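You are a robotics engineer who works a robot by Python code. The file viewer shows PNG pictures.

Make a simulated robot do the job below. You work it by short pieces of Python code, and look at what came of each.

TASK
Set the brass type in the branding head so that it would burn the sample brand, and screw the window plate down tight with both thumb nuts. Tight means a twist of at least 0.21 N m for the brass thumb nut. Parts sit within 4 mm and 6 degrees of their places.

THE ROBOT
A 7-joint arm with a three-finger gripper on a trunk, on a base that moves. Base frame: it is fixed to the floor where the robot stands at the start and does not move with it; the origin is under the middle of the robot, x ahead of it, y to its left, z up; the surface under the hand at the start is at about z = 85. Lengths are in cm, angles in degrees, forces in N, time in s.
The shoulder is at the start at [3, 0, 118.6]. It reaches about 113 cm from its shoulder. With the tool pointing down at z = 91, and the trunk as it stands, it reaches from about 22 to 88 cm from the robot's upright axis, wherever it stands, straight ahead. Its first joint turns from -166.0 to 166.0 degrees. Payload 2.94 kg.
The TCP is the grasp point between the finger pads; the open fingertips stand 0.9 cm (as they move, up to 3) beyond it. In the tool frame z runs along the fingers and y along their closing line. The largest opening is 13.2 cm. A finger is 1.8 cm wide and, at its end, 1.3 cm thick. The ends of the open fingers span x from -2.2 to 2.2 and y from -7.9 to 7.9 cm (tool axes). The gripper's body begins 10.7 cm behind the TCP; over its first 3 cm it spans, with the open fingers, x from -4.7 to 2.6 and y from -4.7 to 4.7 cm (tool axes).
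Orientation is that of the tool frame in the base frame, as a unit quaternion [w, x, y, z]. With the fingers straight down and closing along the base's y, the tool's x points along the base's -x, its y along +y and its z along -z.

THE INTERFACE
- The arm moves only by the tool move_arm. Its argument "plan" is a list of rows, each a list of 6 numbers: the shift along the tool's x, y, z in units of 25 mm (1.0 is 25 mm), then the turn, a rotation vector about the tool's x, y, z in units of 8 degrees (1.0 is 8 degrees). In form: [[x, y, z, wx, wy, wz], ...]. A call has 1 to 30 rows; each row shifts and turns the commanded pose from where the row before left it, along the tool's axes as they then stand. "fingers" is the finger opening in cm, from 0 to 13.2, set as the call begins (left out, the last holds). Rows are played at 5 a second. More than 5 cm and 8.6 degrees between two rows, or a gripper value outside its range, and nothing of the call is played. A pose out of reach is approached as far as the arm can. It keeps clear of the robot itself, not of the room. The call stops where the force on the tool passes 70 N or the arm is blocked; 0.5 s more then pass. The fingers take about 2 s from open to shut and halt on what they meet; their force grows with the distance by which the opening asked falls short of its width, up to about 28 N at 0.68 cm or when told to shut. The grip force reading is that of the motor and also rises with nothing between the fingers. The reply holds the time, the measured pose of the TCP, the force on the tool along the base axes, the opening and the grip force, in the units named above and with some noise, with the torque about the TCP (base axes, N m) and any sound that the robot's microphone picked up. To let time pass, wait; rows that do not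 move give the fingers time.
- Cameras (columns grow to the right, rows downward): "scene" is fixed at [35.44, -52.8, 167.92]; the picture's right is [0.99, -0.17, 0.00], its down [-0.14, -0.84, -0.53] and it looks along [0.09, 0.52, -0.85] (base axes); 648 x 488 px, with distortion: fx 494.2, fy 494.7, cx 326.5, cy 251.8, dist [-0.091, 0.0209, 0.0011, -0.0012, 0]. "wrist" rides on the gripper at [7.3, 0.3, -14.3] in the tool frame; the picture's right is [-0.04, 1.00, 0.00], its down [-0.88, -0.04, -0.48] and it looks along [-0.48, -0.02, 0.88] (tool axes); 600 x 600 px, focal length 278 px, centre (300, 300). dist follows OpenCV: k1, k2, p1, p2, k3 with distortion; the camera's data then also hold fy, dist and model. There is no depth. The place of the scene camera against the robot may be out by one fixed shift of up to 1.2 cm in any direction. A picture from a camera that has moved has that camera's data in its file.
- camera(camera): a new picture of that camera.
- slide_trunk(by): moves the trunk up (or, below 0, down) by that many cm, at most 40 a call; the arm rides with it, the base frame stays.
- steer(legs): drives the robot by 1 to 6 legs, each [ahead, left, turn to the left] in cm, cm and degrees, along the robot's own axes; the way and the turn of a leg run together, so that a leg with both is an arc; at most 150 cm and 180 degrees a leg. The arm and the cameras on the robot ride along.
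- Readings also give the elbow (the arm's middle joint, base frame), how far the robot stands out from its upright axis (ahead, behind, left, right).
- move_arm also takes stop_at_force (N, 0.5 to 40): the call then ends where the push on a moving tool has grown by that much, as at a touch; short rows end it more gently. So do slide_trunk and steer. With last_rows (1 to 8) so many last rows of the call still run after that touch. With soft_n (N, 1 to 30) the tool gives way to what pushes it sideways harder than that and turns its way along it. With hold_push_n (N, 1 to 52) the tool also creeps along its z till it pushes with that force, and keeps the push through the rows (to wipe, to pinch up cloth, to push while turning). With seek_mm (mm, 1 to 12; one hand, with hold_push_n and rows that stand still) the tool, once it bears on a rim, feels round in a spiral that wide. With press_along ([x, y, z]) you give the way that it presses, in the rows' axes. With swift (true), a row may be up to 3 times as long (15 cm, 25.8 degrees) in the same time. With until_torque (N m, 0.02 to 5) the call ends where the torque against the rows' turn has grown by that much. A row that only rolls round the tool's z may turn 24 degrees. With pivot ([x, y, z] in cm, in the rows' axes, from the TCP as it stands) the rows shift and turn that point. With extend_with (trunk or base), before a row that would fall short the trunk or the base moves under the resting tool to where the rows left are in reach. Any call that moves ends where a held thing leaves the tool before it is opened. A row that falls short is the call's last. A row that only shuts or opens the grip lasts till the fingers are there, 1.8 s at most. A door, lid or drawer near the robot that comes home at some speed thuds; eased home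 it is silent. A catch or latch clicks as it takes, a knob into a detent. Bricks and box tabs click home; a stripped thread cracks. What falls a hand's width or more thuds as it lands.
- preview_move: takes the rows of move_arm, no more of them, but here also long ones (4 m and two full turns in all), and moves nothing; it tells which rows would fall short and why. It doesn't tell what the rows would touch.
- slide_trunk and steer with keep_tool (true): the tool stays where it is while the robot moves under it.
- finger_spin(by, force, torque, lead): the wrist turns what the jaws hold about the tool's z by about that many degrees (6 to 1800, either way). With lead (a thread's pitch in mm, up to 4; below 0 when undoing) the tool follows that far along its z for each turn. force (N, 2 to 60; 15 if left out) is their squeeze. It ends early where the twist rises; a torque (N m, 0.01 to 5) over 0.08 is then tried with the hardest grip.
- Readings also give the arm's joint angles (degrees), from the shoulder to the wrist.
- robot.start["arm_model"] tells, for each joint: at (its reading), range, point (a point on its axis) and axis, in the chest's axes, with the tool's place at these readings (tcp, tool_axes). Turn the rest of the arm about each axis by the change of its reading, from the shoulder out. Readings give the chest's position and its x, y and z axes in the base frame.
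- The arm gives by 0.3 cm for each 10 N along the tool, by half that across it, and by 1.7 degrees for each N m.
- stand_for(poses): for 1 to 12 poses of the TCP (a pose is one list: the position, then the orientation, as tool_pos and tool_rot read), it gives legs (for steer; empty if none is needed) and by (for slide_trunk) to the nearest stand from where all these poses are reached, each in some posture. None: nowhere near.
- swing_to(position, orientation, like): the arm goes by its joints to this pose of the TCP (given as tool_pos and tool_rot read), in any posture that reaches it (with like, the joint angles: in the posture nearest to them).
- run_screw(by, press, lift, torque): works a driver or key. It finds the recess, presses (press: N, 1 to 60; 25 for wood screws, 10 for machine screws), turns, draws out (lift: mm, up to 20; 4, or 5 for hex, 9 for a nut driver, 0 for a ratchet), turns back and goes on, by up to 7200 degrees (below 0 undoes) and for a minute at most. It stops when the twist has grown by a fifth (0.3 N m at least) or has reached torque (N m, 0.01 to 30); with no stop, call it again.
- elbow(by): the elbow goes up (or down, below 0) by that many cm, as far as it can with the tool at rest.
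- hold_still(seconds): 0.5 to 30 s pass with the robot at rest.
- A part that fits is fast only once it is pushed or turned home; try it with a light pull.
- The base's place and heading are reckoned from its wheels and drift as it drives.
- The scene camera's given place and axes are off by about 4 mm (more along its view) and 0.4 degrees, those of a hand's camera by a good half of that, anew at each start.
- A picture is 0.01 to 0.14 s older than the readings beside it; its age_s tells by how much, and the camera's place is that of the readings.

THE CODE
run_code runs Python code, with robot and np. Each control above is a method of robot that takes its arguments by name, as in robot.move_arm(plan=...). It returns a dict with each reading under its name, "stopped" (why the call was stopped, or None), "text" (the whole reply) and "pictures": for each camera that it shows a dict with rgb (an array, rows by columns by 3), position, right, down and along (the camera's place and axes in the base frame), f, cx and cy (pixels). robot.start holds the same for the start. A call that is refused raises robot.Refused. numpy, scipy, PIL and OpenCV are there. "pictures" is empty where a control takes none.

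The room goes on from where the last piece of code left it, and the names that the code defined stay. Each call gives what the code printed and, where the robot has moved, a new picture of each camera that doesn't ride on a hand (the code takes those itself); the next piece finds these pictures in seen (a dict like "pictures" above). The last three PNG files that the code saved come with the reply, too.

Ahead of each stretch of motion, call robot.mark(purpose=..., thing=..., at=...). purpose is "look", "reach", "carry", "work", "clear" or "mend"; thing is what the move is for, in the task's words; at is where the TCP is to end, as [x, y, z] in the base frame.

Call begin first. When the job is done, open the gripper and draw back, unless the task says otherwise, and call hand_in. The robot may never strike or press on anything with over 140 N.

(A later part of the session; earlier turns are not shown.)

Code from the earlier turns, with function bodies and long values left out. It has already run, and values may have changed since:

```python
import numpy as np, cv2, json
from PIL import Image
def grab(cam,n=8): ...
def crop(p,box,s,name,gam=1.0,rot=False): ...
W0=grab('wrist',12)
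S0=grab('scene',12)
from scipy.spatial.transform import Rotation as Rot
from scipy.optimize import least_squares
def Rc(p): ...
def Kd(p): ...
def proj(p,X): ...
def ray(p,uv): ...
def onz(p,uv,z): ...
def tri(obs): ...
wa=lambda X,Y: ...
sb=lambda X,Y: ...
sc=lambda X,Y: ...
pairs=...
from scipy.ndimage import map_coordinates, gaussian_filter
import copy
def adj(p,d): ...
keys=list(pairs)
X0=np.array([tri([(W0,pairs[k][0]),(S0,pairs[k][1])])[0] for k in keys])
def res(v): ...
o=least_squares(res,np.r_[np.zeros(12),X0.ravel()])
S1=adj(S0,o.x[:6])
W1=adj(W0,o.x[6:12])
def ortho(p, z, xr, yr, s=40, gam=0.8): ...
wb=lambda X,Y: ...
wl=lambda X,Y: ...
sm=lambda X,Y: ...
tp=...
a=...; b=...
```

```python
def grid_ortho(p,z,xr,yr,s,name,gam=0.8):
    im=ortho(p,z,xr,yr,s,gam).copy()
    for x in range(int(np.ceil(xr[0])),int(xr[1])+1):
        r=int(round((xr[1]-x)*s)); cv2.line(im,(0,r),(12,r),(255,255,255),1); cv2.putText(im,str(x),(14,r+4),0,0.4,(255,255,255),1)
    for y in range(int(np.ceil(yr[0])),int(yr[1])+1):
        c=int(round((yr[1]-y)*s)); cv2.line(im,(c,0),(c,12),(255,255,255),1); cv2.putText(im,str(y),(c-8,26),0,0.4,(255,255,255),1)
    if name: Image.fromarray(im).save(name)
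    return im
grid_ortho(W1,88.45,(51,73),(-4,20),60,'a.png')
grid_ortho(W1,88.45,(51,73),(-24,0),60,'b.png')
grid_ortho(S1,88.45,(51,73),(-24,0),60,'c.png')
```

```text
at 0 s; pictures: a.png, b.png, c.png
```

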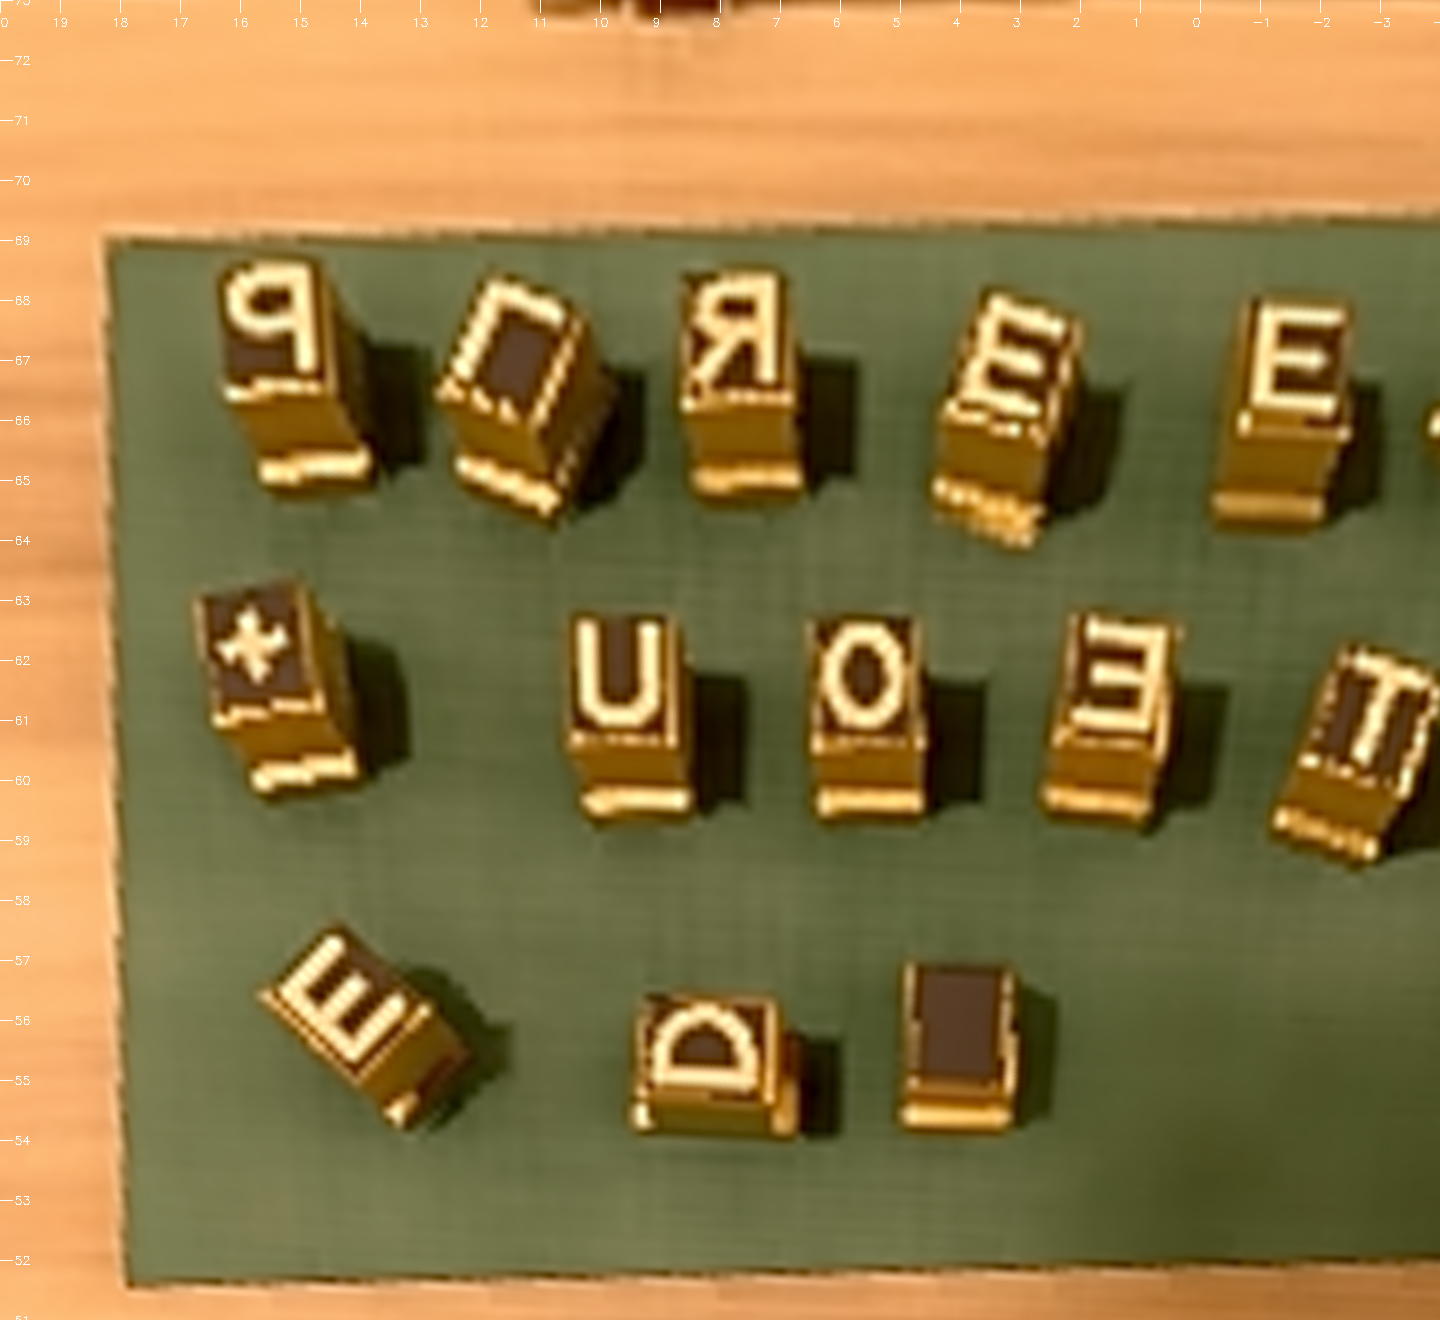

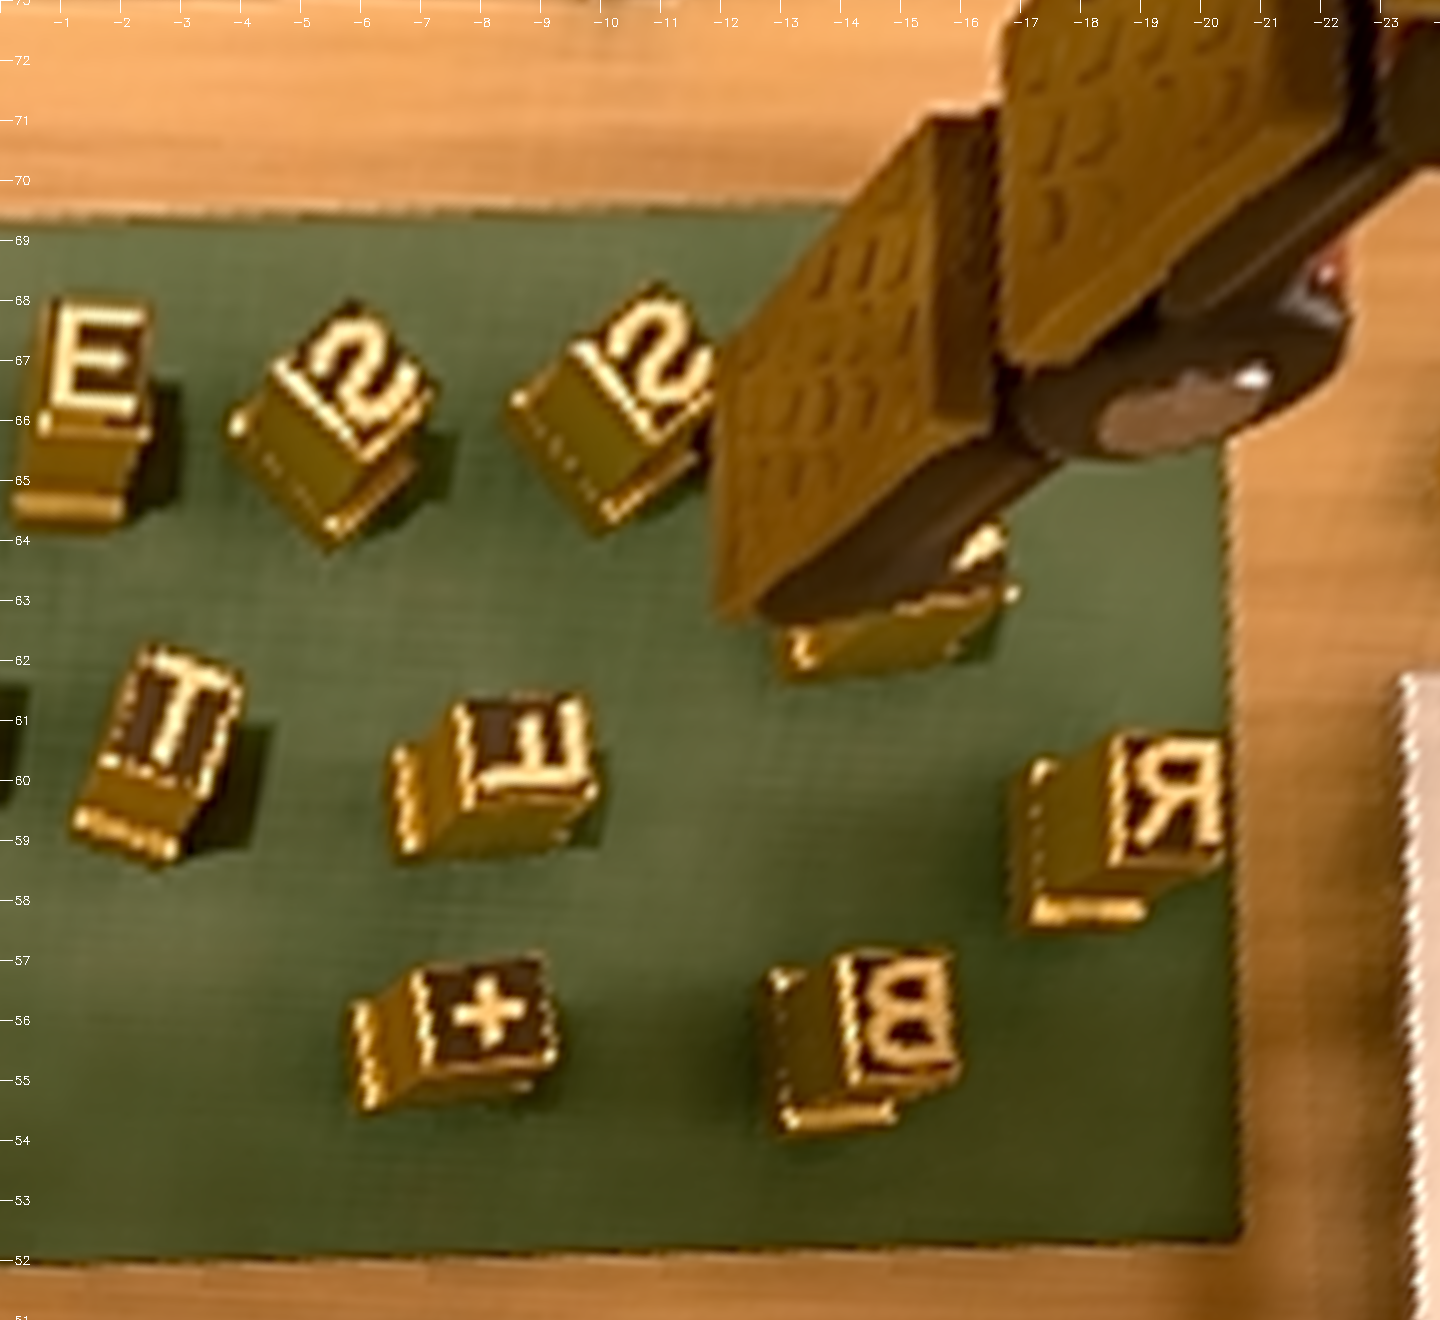

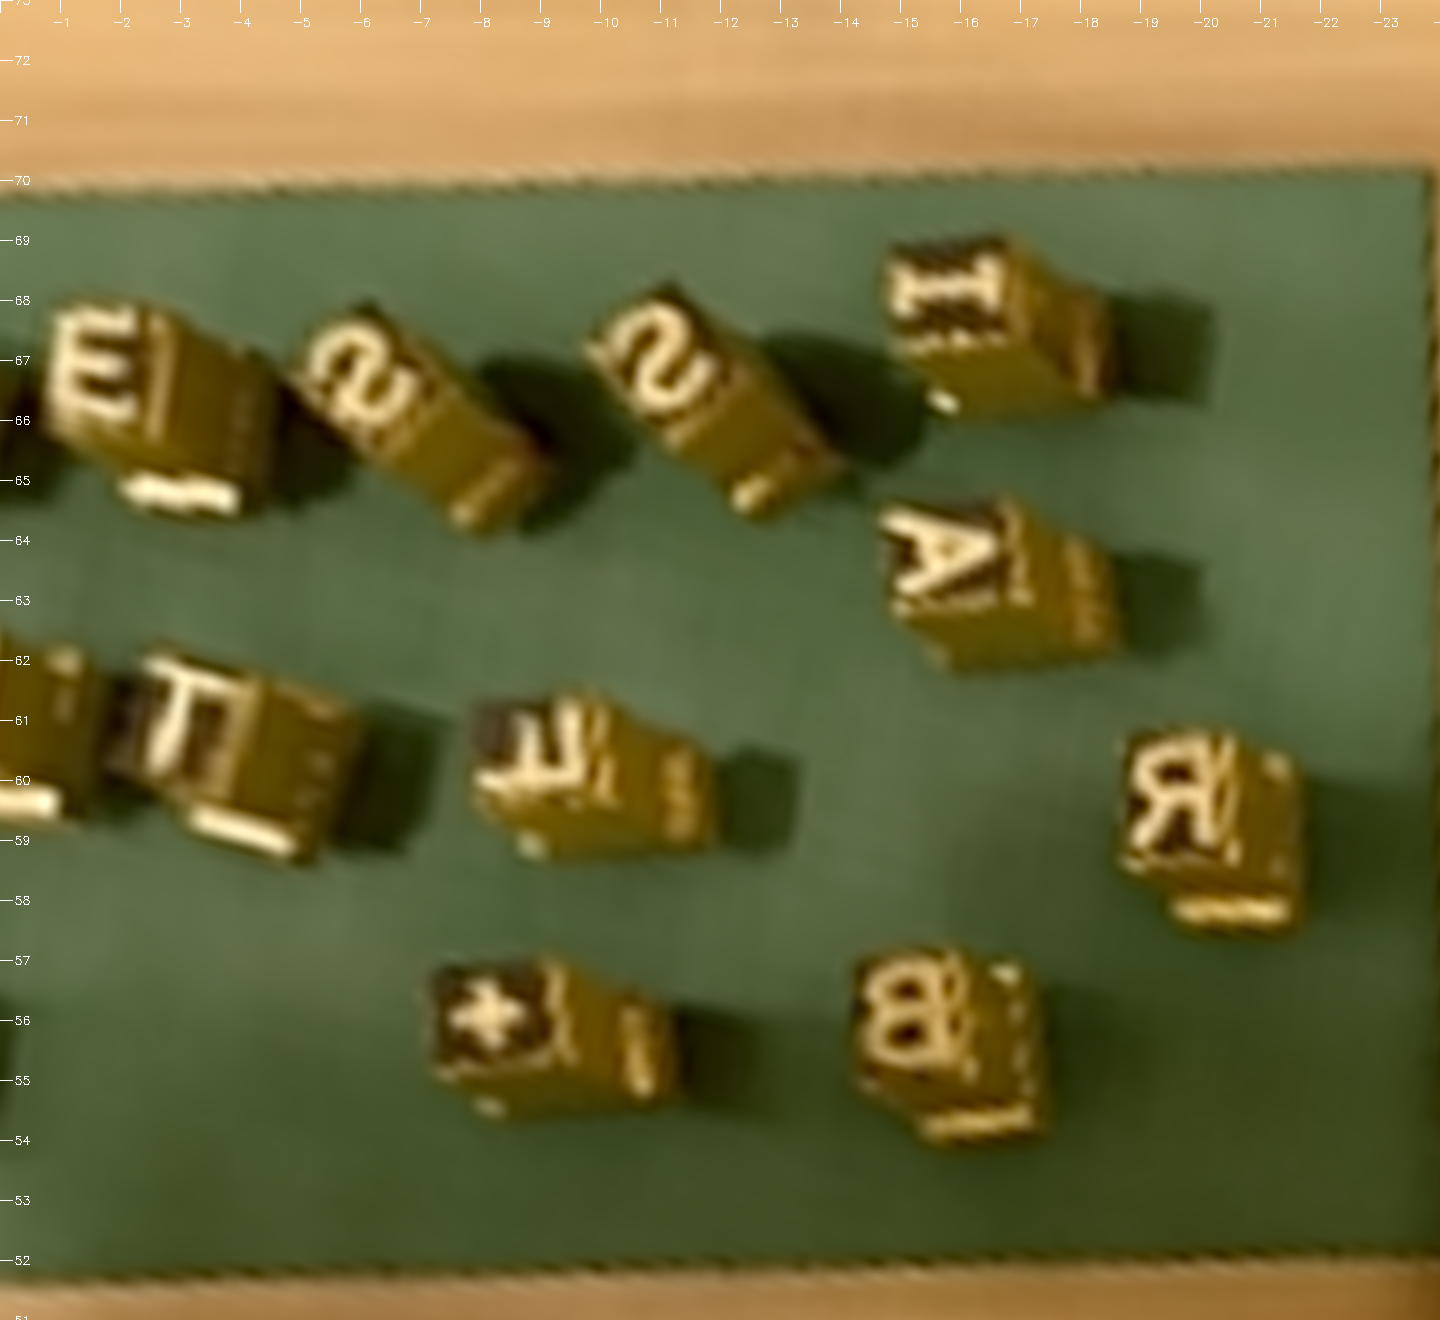

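```python
s4=lambda X,Y:np.array([220+X/4,90+Y/4])
for k,(a,b) in {'bl':((721,688),(955,275)),'tl':((765,836),(1022,80)),'tr':((265,859),(1287,597)),'br':((352,706),(1170,768))}.items():
    X,e=tri([(W1,np.array(a)/2),(S1,s4(*b))]); print(k,np.round(X,2),e)
for k,uv in {'pl nl':(53,247),'pl nr':(113,624),'pl fl':(1047,68),'pl fr':(1158,416),'hole n':(155,417),'hole f':(1036,250),'w1':(282,248),'w2':(296,332),'w3':(876,224),'w4':(854,145),'w5':(319,447),'w6':(334,535),'w7':(932,417),'w8':(910,335)}.items():
    print(k,np.round(onz(S1,sc(*uv),86.84)[0],2))
am=robot.start['arm_model']
def fk(r):
    q=np.radians(np.array(r['joint angles'])-np.array(am['at']))
    R=np.eye(3); t=np.zeros(3)
    for i in range(7):
        a=np.array(am['axis'][i]); a=a/np.linalg.norm(a); p=np.array(am['point'][i]); Ri=Rot.from_rotvec(a*q[i]).as_matrix()
        t=t+R@(p-Ri@p); R=R@Ri
    C=np.array(r['chest axes']).T
    return np.array(r['chest position'])+C@(R@np.array(am['tcp'])+t), C@R@np.array(am['tool_axes']).T
print(fk(robot.start))
def qR(q): return Rot.from_quat([q[1],q[2],q[3],q[0]]).as_matrix()
R0=np.diag([-1.,1,-1])
def Ryaw(psi): return Rot.from_euler('z',psi,degrees=True).as_matrix()@R0
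def yaw_of(R): 
    M=R@R0.T; return np.degrees(np.arctan2(M[1,0]-M[0,1],M[0,0]+M[1,1]))
def tilt_of(R): return np.degrees(R[:2,2])
Rt=qR(robot.start['tool_rot']); print(Rt.T@(W0['position']-robot.start['tool_pos']), Rt.T@Rc(W0))
```

```text
bl [74.49 13.59 90.09] [array([0.13, 0.32]), array([-0.18,  0.19])]
tl [ 74.78  13.53 103.78] [array([-0.15, -0.23]), array([ 0.07, -0.14])]
tr [ 75.54 -16.54 103.82] [array([0.1, 0.5]), array([-0.29,  0.26])]
br [ 75.16 -16.6   89.91] [array([0.14, 0.62]), array([-0.49,  0.32])]
pl nl [ 33.17 -25.14  86.84]
pl nr [ 33.44 -35.65  86.84]
pl fl [ 62.43 -24.66  86.84]
pl fr [ 62.53 -35.04  86.84]
hole n [ 35.32 -30.36  86.84]
hole f [ 60.53 -29.89  86.84]
w1 [ 39.53 -26.22  86.84]
w2 [ 39.52 -28.66  86.84]
w3 [ 56.24 -28.36  86.84]
w4 [ 56.23 -25.97  86.84]
w5 [ 39.61 -31.91  86.84]
w6 [ 39.61 -34.31  86.84]
w7 [ 56.34 -33.96  86.84]
w8 [ 56.35 -31.63  86.84]
(array([ 53.39797841,   4.53412801, 112.16829959]), array([[-1.00001549e+00,  1.05814119e-04,  5.39517230e-03],
       [ 9.48477383e-05,  1.00000153e+00,  5.72871595e-04],
       [-5.39511474e-03,  5.73417055e-04, -1.00001703e+00]]))
[  7.13063726   0.29725873 -14.24063726] [[-0.04089966 -0.8796266  -0.47390322]
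 [ 0.99916064 -0.03709287 -0.01738213]
 [-0.00228865 -0.47421636  0.88040536]]
at 0 s; pictures: none, as the robot has not moved
```

```python
import pickle
cmd={'p':np.array(robot.start['tool_pos'],float),'R':Ryaw(0),'psi':0.0}
LOG=[]; VIEWS={}
def ramp(t,a,b,e=0.3):
    # trapezoid-speed 0..1 between a and b
    u=np.clip((np.asarray(t,float)-a)/(b-a),0,1); v=1/(1-e)
    return np.where(u<e,v*u*u/(2*e),np.where(u>1-e,1-v*(1-u)**2/(2*e),v*(u-e/2)))
def rows_from(poses):
    p,R=cmd['p'].copy(),cmd['R'].copy(); rows=[]
    for P,Q in poses:
        d=R.T@(P-p); w=Rot.from_matrix(R.T@Q).as_rotvec(degrees=True)
        rows.append([float(x) for x in np.r_[d/2.5,w/8]]); p,R=P,Q
    return rows
def show(r):
    R=qR(r['tool_rot'])
    print('t %.1f'%r['time_s'],'pos',r['tool_pos'],'err',np.round(np.array(r['tool_pos'])-cmd['p'],2),'yaw %.2f'%yaw_of(R),'tilt',np.round(tilt_of(R),2),'F',r['contact_force'],'T',r['ft_torque'],'w',r['gripper_width'],'gf',r['gripper_force'],'stop',r['stopped'])
    ex=[l for l in r['text'].split('\n') if not any(l.startswith(k) for k in('time_s','tool_','contact_force','ft_torque','gripper_','joint angles','elbow','trunk travel','robot x','stands out','chest '))]
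    if ex: print('   ',ex)
def play(poses,psi=None,**kw):
    global last
    rows=rows_from(poses)
    r=robot.move_arm(plan=rows,**kw); last=r
    cmd['p'],cmd['R']=poses[-1][0].copy(),poses[-1][1].copy()
    cmd['psi']=yaw_of(cmd['R']) if psi is None else psi
    LOG.append({k:v for k,v in r.items() if k!='pictures'}); show(r); return r
def path(p1,psi1,zmid=None,n=None,wxy=(0,1),wpsi=None,wup=(0,.35),wdn=(.6,1),vmax=3.5,e=0.3):
    p0=cmd['p']; psi0=cmd['psi']; p1=np.array(p1,float); wpsi=wpsi or wxy
    for N in ([n] if n else range(3,31)):
        t=np.arange(0,N+1)/N
        P=p0+np.outer(ramp(t,*wxy,e),p1-p0)
        if zmid is not None: P[:,2]=p0[2]+ramp(t,*wup,0.45)*(zmid-p0[2])+ramp(t,*wdn,0.45)*(p1[2]-zmid)
        else: P[:,2]=p0[2]+ramp(t,0,1,e)*(p1[2]-p0[2])
        ps=psi0+ramp(t,*wpsi,min(e,0.15) if abs(psi1-psi0)>100 else e)*(psi1-psi0)
        if np.linalg.norm(np.diff(P,axis=0),axis=1).max()<=vmax and np.abs(np.diff(ps)).max()<=8.5: break
    else:
        if not n: raise ValueError('too long')
    return [(P[i],Ryaw(ps[i])) for i in range(1,N+1)]
def view(name,n=3,scene=False):
    v=grab('wrist',n); v['tp']=np.array(last['tool_pos'],float); v['tR']=qR(last['tool_rot']); v['cmd']=copy.deepcopy(cmd); v['w']=last['gripper_width']
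    if scene: v['scene']=grab('scene',n)
    VIEWS[name]=v; return v
W0['tp']=np.array(robot.start['tool_pos']); W0['tR']=qR(robot.start['tool_rot']); W0['cmd']=copy.deepcopy(cmd); W0['w']=13.22; VIEWS['start']=W0
robot.mark(purpose='reach',thing='brass type +',at=[62.2,15.7,90.5])
r=play(path([58.5,11.0,103.5],-42),fingers=3.3)
print(r['text']); print(r['pictures'].keys())
v=view('in1',4,True)
crop(v,(0,0,600,600),2,'a.png',0.8)
```

```text
t 2.7 pos [58.52, 10.72, 103.7] err [ 0.02 -0.28  0.2 ] yaw -41.73 tilt [ 0.03 -0.26] F [0.8, -0.1, -0.1] T [0.03, 0.0, -0.01] w 3.32 gf 0.0 stop None
    ["joints allow a turn about the tool's z of: [120.0, -220.0]"]
time_s: 2.7
tool_pos: [58.52, 10.72, 103.7]
tool_rot: [0.001, 0.356, 0.934, -0.002]
contact_force: [0.8, -0.1, -0.1]
ft_torque: [0.03, 0.0, -0.01]
gripper_width: 3.32
gripper_force: 0.0
joint angles: [-10.9, 13.6, 24.7, 93.5, -0.2, 47.8, 52.8]
elbow: [25.13, 4.17, 155.49]
joints allow a turn about the tool's z of: [120.0, -220.0]
trunk travel left (down, up): [-25.0, 29.0]
robot x, y, heading: [0.23, -0.23, -0.1]
stands out: [64.3, 27.0, 27.6, 27.0]
chest position: [0.62, 0.14, 118.5]
chest axes: [[1.0, 0.0, -0.0045], [0.0, 1.0, -0.0016], [0.0045, 0.0016, 1.0]]
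dict_keys([])
at 3 s; pictures: scene, a.png
```

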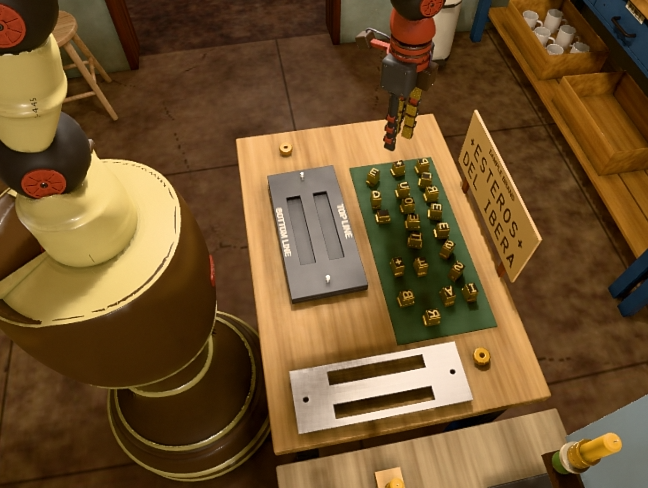

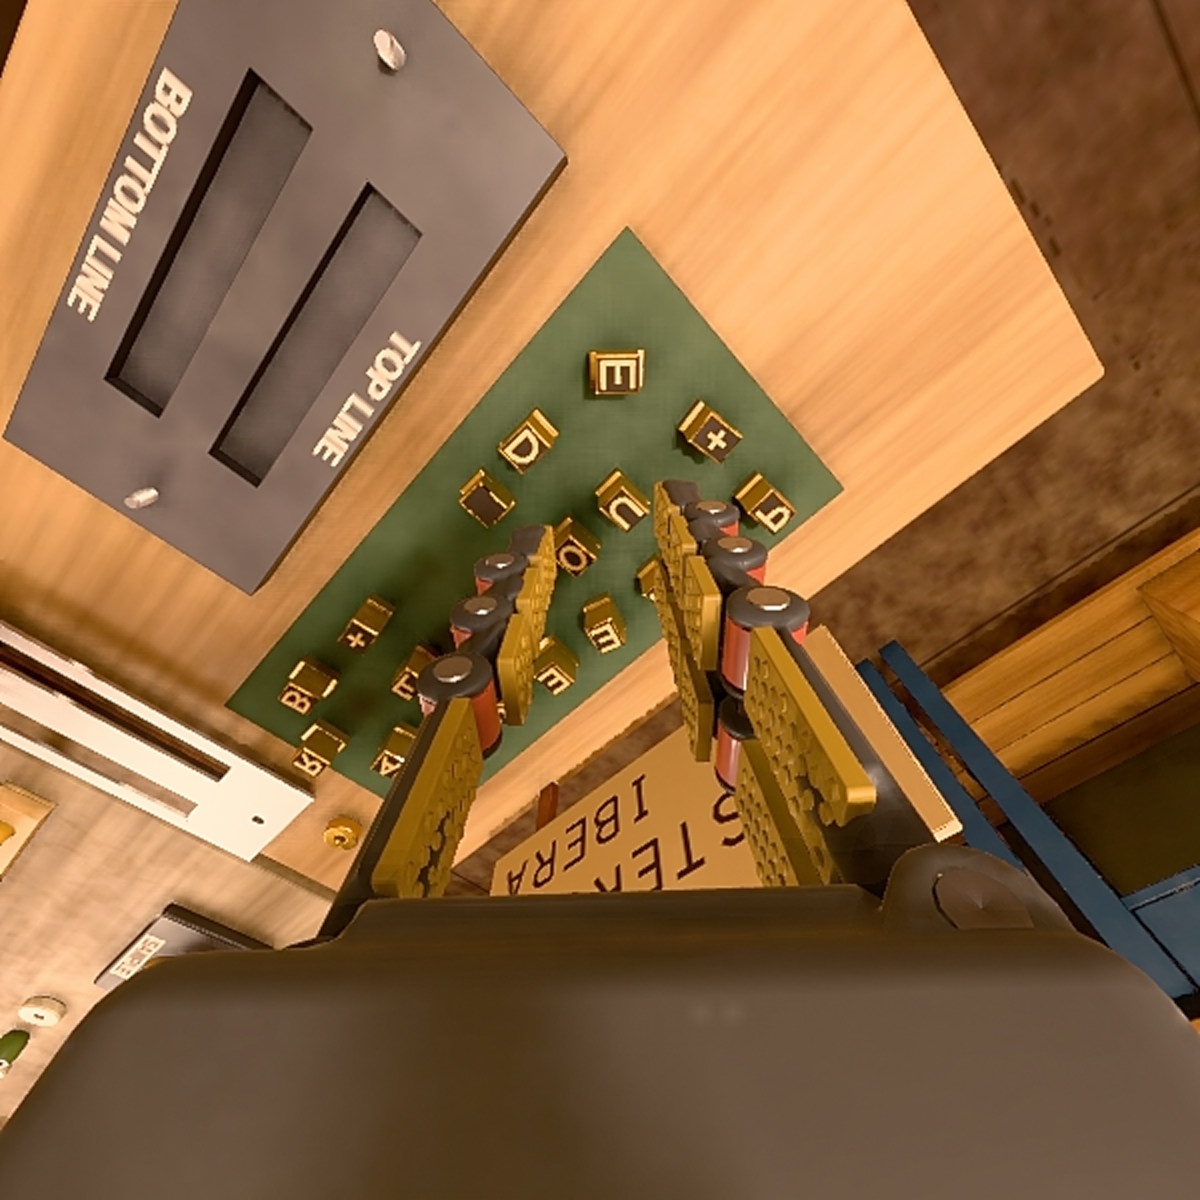

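```python
v=VIEWS['in1']
crop(v,(230,160,410,340),8,'a.png',0.8)
crop(v['scene'],(360,40,450,170),11,'b.png',0.7)
crop(v,(0,10,300,310),5,'c.png',0.7)
print(v['position'], v['tR'].T@(v['position']-v['tp']))
```

```text
[ 53.36  15.93 118.11] [  7.27121371   0.40999704 -14.43534391]
at 3 s; pictures: a.png, b.png, c.png
```

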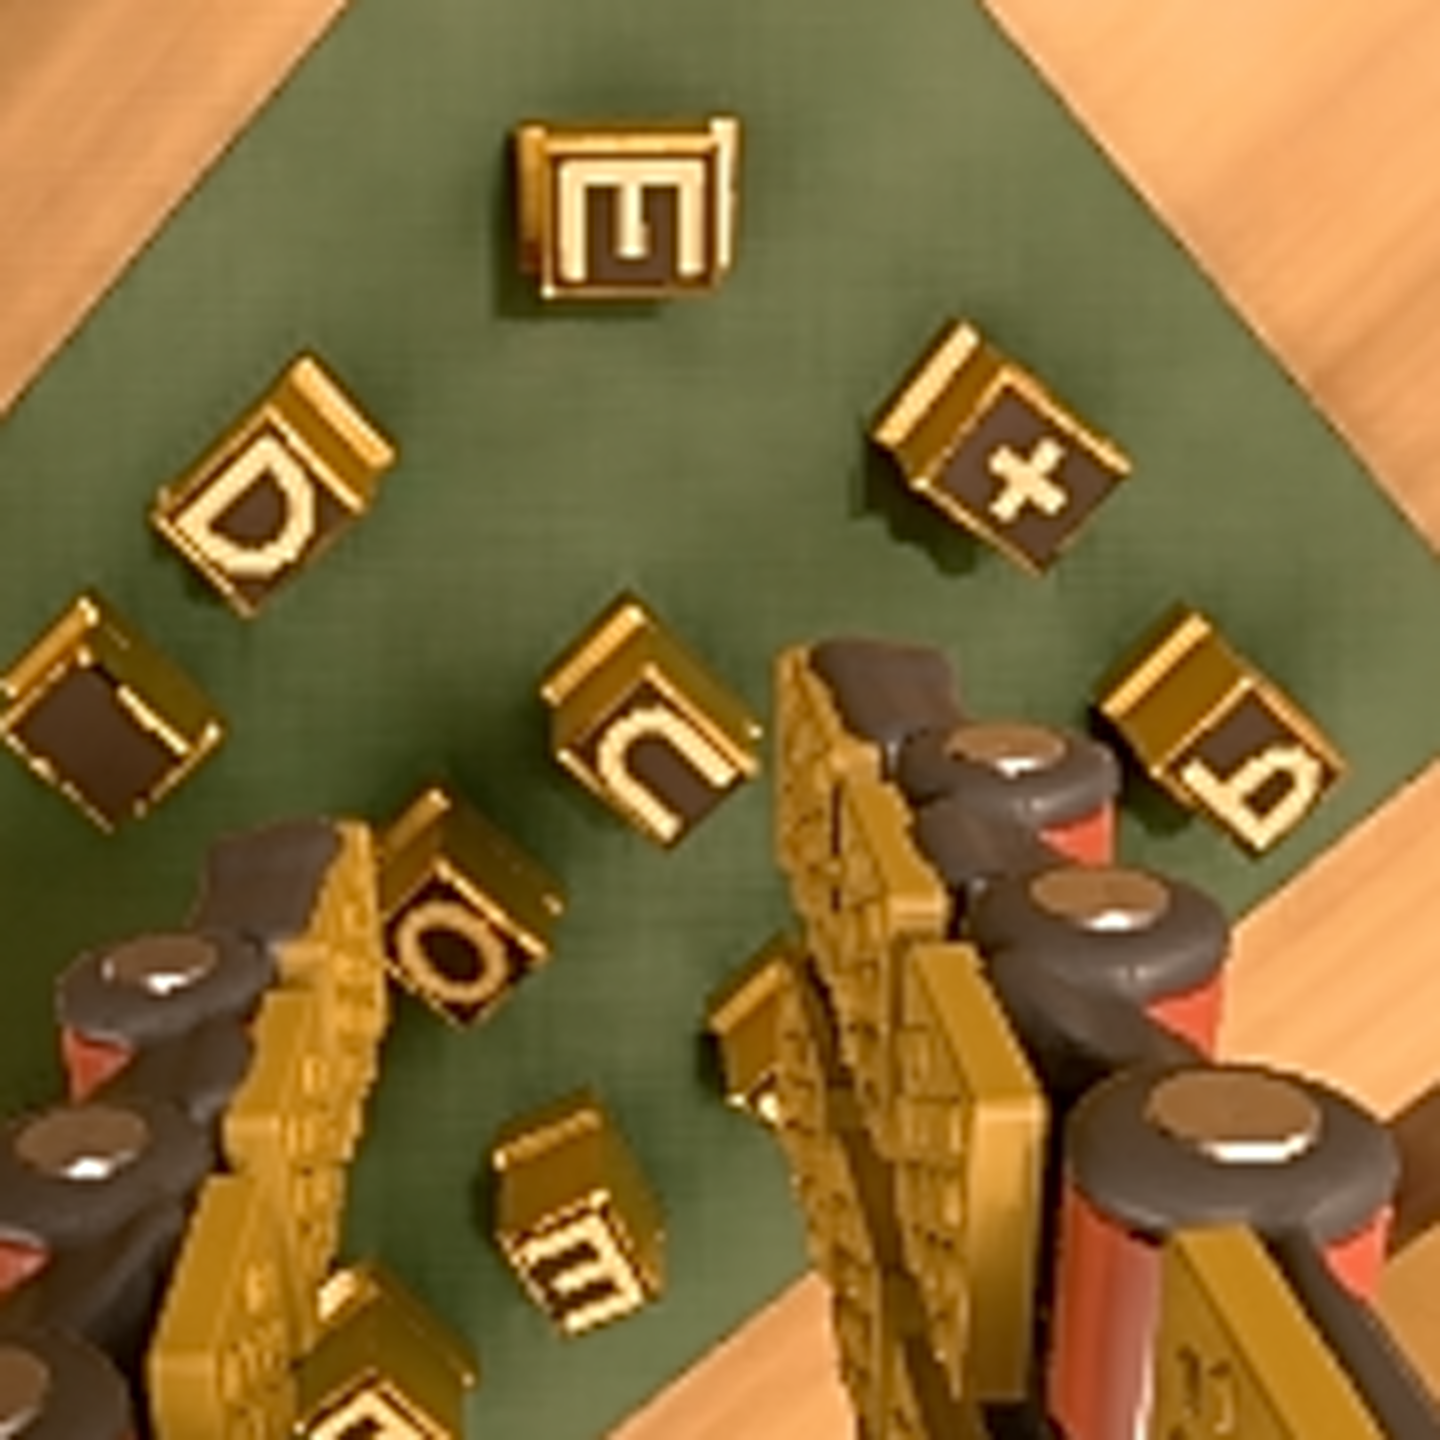

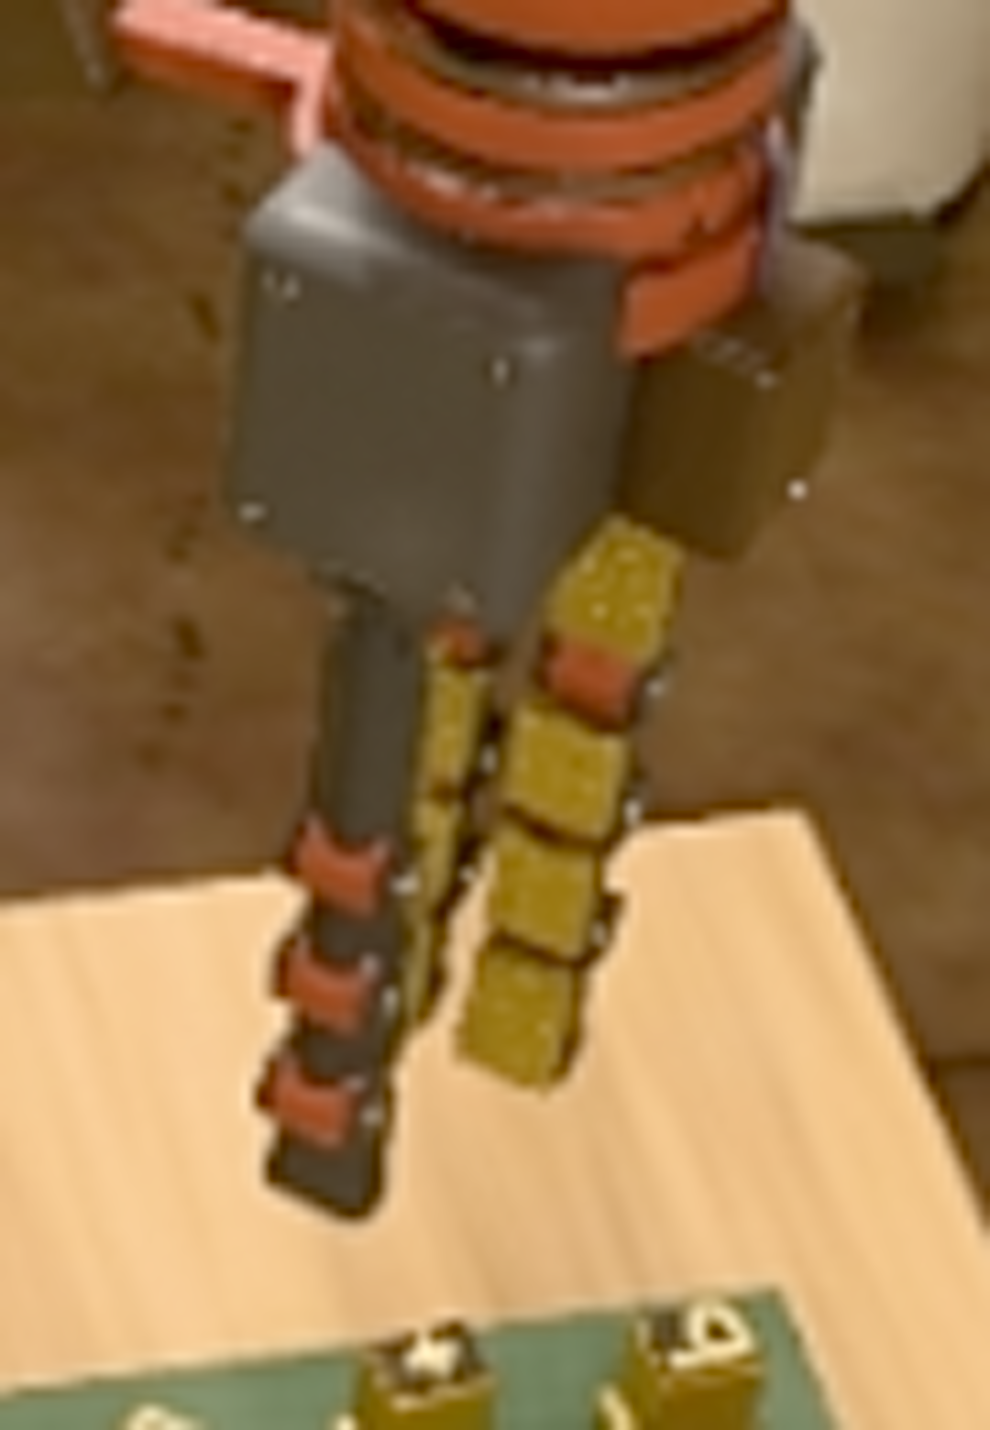

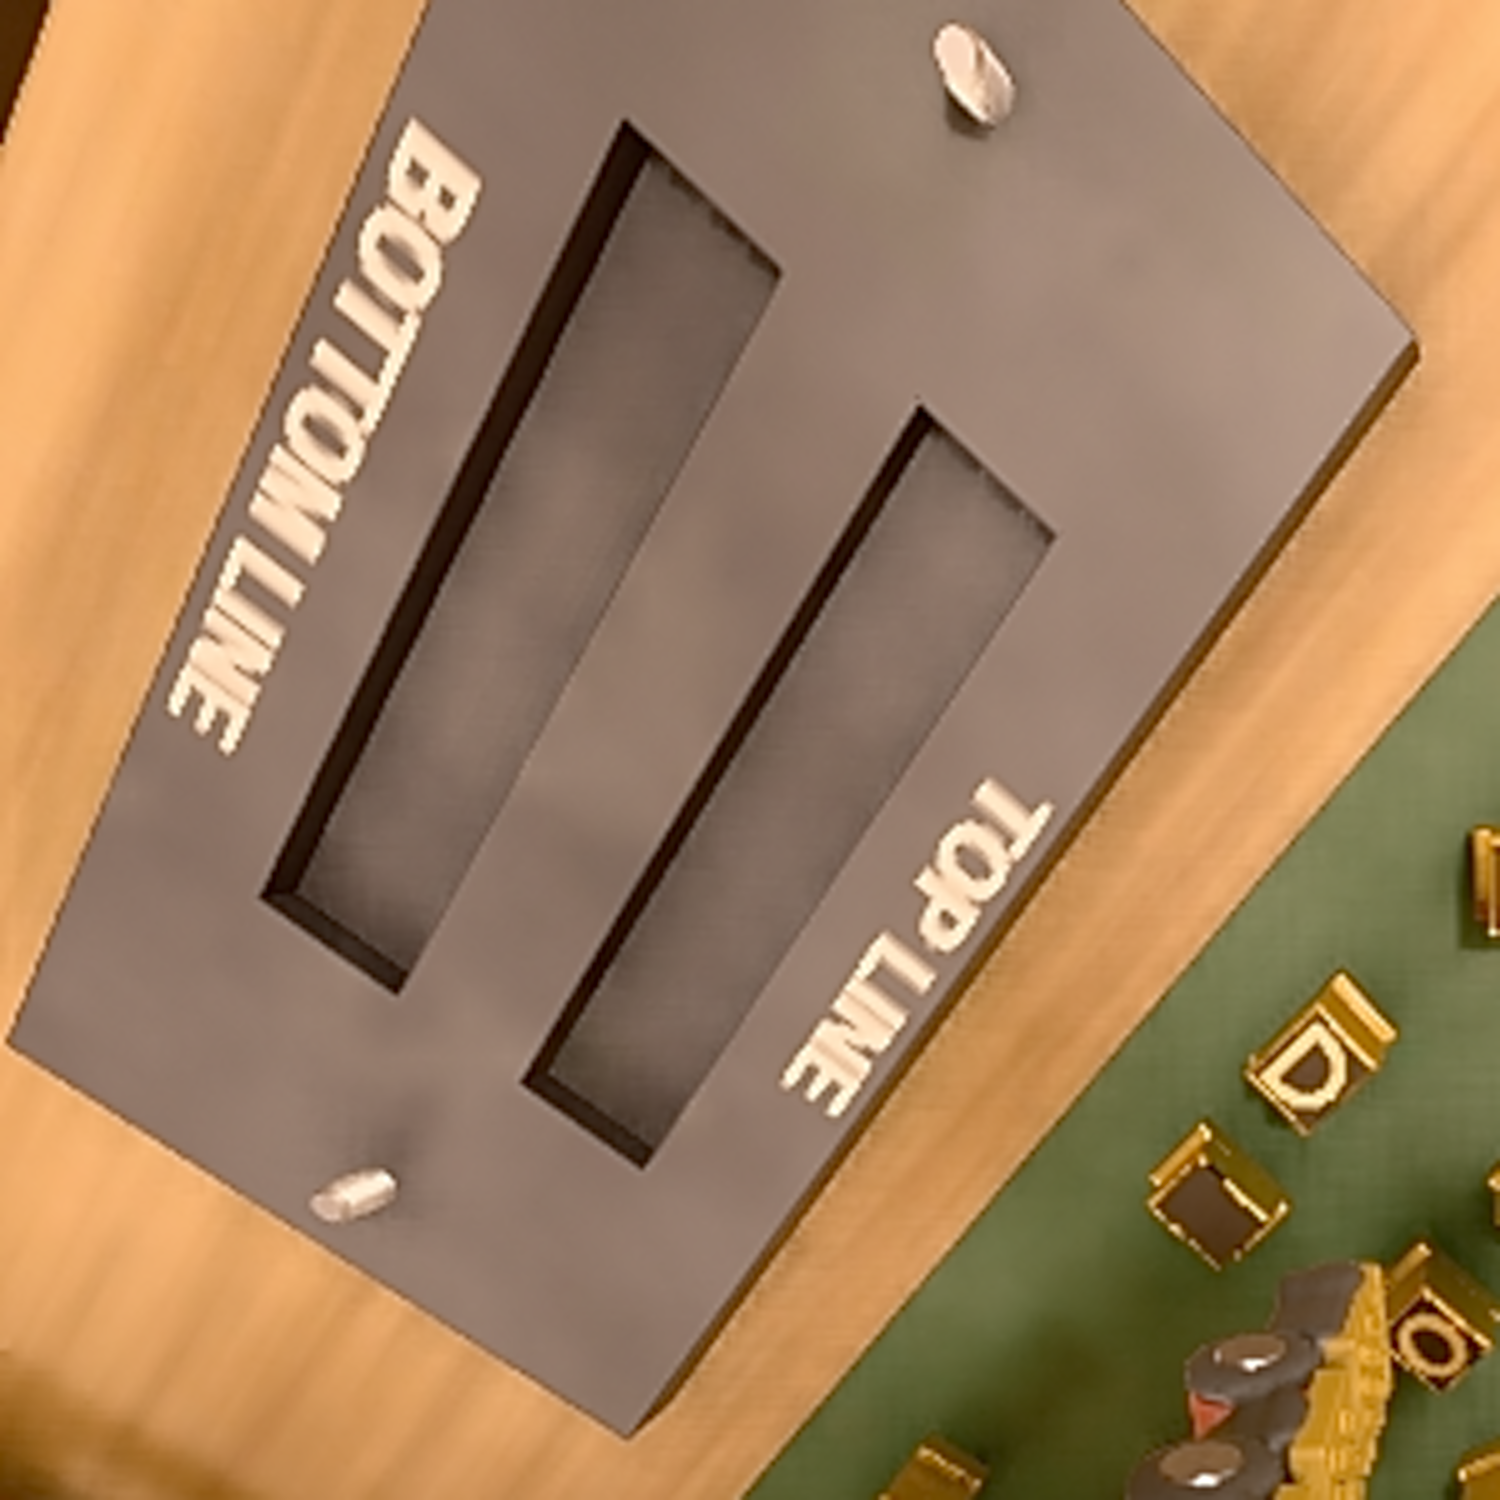

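```python
def Rz(a): return Rot.from_euler('z',a,degrees=True).as_matrix()
# head model: centre x,y, ztop, yaw, pocket len, pocket width, line offset, depth, outer half x, outer half y
H=dict(x=41.83,y=3.42,z=87.04,a=2.65,L=16.55,W=2.95,o=2.8,D=0.8,hx=7.18,hy=15.0)
def hw(P,H_=None):
    h=H_ or H; return np.atleast_2d(np.array(P,float))@Rz(h['a']).T+[h['x'],h['y'],h['z']]
def wh(P,H_=None):
    h=H_ or H; return (np.atleast_2d(np.array(P,float))-[h['x'],h['y'],h['z']])@Rz(h['a'])
def head_edges(h):
    E={}
    for nm,s in(('T',1),('B',-1)):
        c=s*h['o']; a,b=h['W']/2,h['L']/2
        for z,sf in((0,''),(-h['D'],'f')):
            E[nm+'+x'+sf]=([c+a,-b,z],[c+a,b,z],[1,0,0]); E[nm+'-x'+sf]=([c-a,-b,z],[c-a,b,z],[-1,0,0])
            E[nm+'+y'+sf]=([c-a,b,z],[c+a,b,z],[0,1,0]); E[nm+'-y'+sf]=([c-a,-b,z],[c+a,-b,z],[0,-1,0])
    a,b=h['hx'],h['hy']
    E['O+x']=([a,-b,0],[a,b,0],[1,0,0]); E['O-x']=([-a,-b,0],[-a,b,0],[-1,0,0]); E['O+y']=([-a,b,0],[a,b,0],[0,1,0]); E['O-y']=([-a,-b,0],[a,-b,0],[0,-1,0])
    return E
def samp(ch,uv): return map_coordinates(ch,[uv[...,1]-0.5,uv[...,0]-0.5],order=3,mode='nearest',prefilter=False)
from scipy.ndimage import spline_filter
def chans(p):
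    if '_ch' not in p:
        a=p['rgb'].astype(float); L=a@[.3,.59,.11]
        p['_ch']={k:spline_filter(c) for k,c in dict(L=L,RB=a[...,0]-a[...,2],RG=a[...,0]-a[...,1],R=a[...,0],B=a[...,2]).items()}
    return p['_ch']
def find_edge(ch,uv,nrm,rng,sign,tl=1.0):
    s=np.arange(-rng,rng+1e-6,0.1); tg=np.c_[-nrm[:,1],nrm[:,0]]
    def pr(o): return sum(samp(ch,uv[:,None,:]+(s+o)[None,:,None]*nrm[:,None,:]+k*tg[:,None,:]) for k in(-tl,0,tl))/3
    g=sign*(pr(0.5)-pr(-0.5)); i=g.argmax(1); gm=g[np.arange(len(g)),i]
    ok=(i>0)&(i<len(s)-1)
    return uv+s[i][:,None]*nrm,gm,ok
def handmask(p):
    m=np.zeros((600,600),np.uint8); m[418:]=1
    w=p.get('w',3.3)
    if w<6: cv2.fillPoly(m,[np.array([[232,258],[300,252],[300,232],[365,232],[412,295],[450,420],[165,420],[205,325]])],1)
    return m
def head_meas(p,h,rng=2.5,skip=None,wrist=True):
    ch=chans(p); out=[]; cam=wh(p['position'],h)[0]; Hh,Ww=p['rgb'].shape[:2]; hm=handmask(p) if wrist else np.zeros((Hh,Ww))
    for k,(A,B,n) in head_edges(h).items():
        A,B,n=map(np.array,(A,B,n)); Ln=np.linalg.norm(B-A); ts=np.linspace(0.35/Ln,1-0.35/Ln,max(4,int(Ln/0.35)))
        side=(cam-A)@n; c,sg='L',1
        if k[0]=='O':
            if side>0.5: sg=-1
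            elif side<-0.5: c='RB'
            else: continue
        elif k.endswith('f'):
            if side>-5: continue
            sg=-1
        P=A+np.outer(ts,B-A); uv=proj(p,hw(P,h)); d=proj(p,hw(P+(B-A)/Ln*.01,h))-uv; d/=np.linalg.norm(d,axis=1,keepdims=True)
        nr=np.c_[-d[:,1],d[:,0]]; o=proj(p,hw(P+n*.01,h))-uv; nr*=np.sign((nr*o).sum(1))[:,None]
        dep=(hw(P,h)-p['position'])@p['along']
        ok=(uv>4).all(1)&(uv[:,0]<Ww-4)&(uv[:,1]<Hh-4)&(dep>1)
        ok[ok]=hm[uv[ok,1].astype(int),uv[ok,0].astype(int)]==0
        if skip is not None: ok&=~skip(uv,P,k)
        if ok.sum()<2: continue
        m,g,o2=find_edge(ch[c],uv[ok],nr[ok],rng,sg); o2&=g>6
        wgt=1.0 if (k[0]!='O' and side<-2.0) or k[0]=='O' else 0.5
        if o2.sum()>=2: out.append((k,ts[ok][o2],m[o2],nr[ok][o2],wgt))
    return out
def head_res(p,h,ms):
    E=head_edges(h); r=[]
    for k,ts,m,nr,wg in ms:
        A,B=np.array(E[k][0]),np.array(E[k][1]); uv=proj(p,hw(A+np.outer(ts,B-A),h))
        r.append(((uv-m)*nr).sum(1)*wg)
    return r
def overlay(p,segs,box,s,name,gam=0.8,pts=None):
    x0,y0,x1,y1=box; a=cv2.resize(p['rgb'][y0:y1,x0:x1].astype(np.float32),None,fx=s,fy=s,interpolation=cv2.INTER_CUBIC)
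    a=(np.clip(a/255,0,1)**gam*255).astype(np.uint8).copy()
    for sg in segs:
        A,B=np.array(sg[0],float),np.array(sg[1],float); col=sg[2] if len(sg)>2 else (0,255,255)
        P=A+np.outer(np.linspace(0,1,6),B-A)
        if ((P-p['position'])@p['along']).min()<1: continue
        uv=(proj(p,P)-[x0,y0])*s-0.5
        cv2.polylines(a,[np.round(uv*16).astype(np.int32)],False,col,1,cv2.LINE_AA,4)
    if pts is not None:
        for u in pts: cv2.circle(a,tuple(np.round((np.array(u)-[x0,y0])*s).astype(int).tolist()),2,(255,0,255),-1)
    if name: Image.fromarray(a).save(name)
    return a
def hsegs(h=None): return [(hw(A,h)[0],hw(B,h)[0]) for k,(A,B,n) in head_edges(h or H).items()]
overlay(v,hsegs(),(0,10,300,310),5,'a.png')
# fingertip corners
va=lambda X,Y:np.array([230+X/8,160+Y/8]); vb=lambda X,Y:np.array([360+X/11,40+Y/11])
Sv=adj(v['scene'],o.x[:6])
def tool_plane(p,uv,ax,val,tp,tR):
    d=ray(p,uv)[0]@tR; c=(p['position']-tp)@tR; return c+d*(val-c[ax])/d[ax]
tp=v['position']-v['tR']@[7.3,0.3,-14.3]
print('thumb tip',tool_plane(v,va(368,825),0,0.9,tp,v['tR']),'finger tip',tool_plane(v,va(780,652),0,2.2,tp,v['tR']),'finger tip inner',tool_plane(v,va(782,862),0,0.4,tp,v['tR']))
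print('scene: far finger corners',tool_plane(Sv,vb(458,1050),1,1.66,tp,v['tR']),tool_plane(Sv,vb(540,1088),1,1.66,tp,v['tR']))
```

```text
thumb tip [ 0.9        -1.5066511   2.71758908] finger tip [2.2        1.82336824 2.68625349] finger tip inner [0.4        1.85822741 2.8025582 ]
scene: far finger corners [-0.50339979  1.66        2.78694908] [-2.08947062  1.66        2.83795515]
at 3 s; pictures: a.png
```

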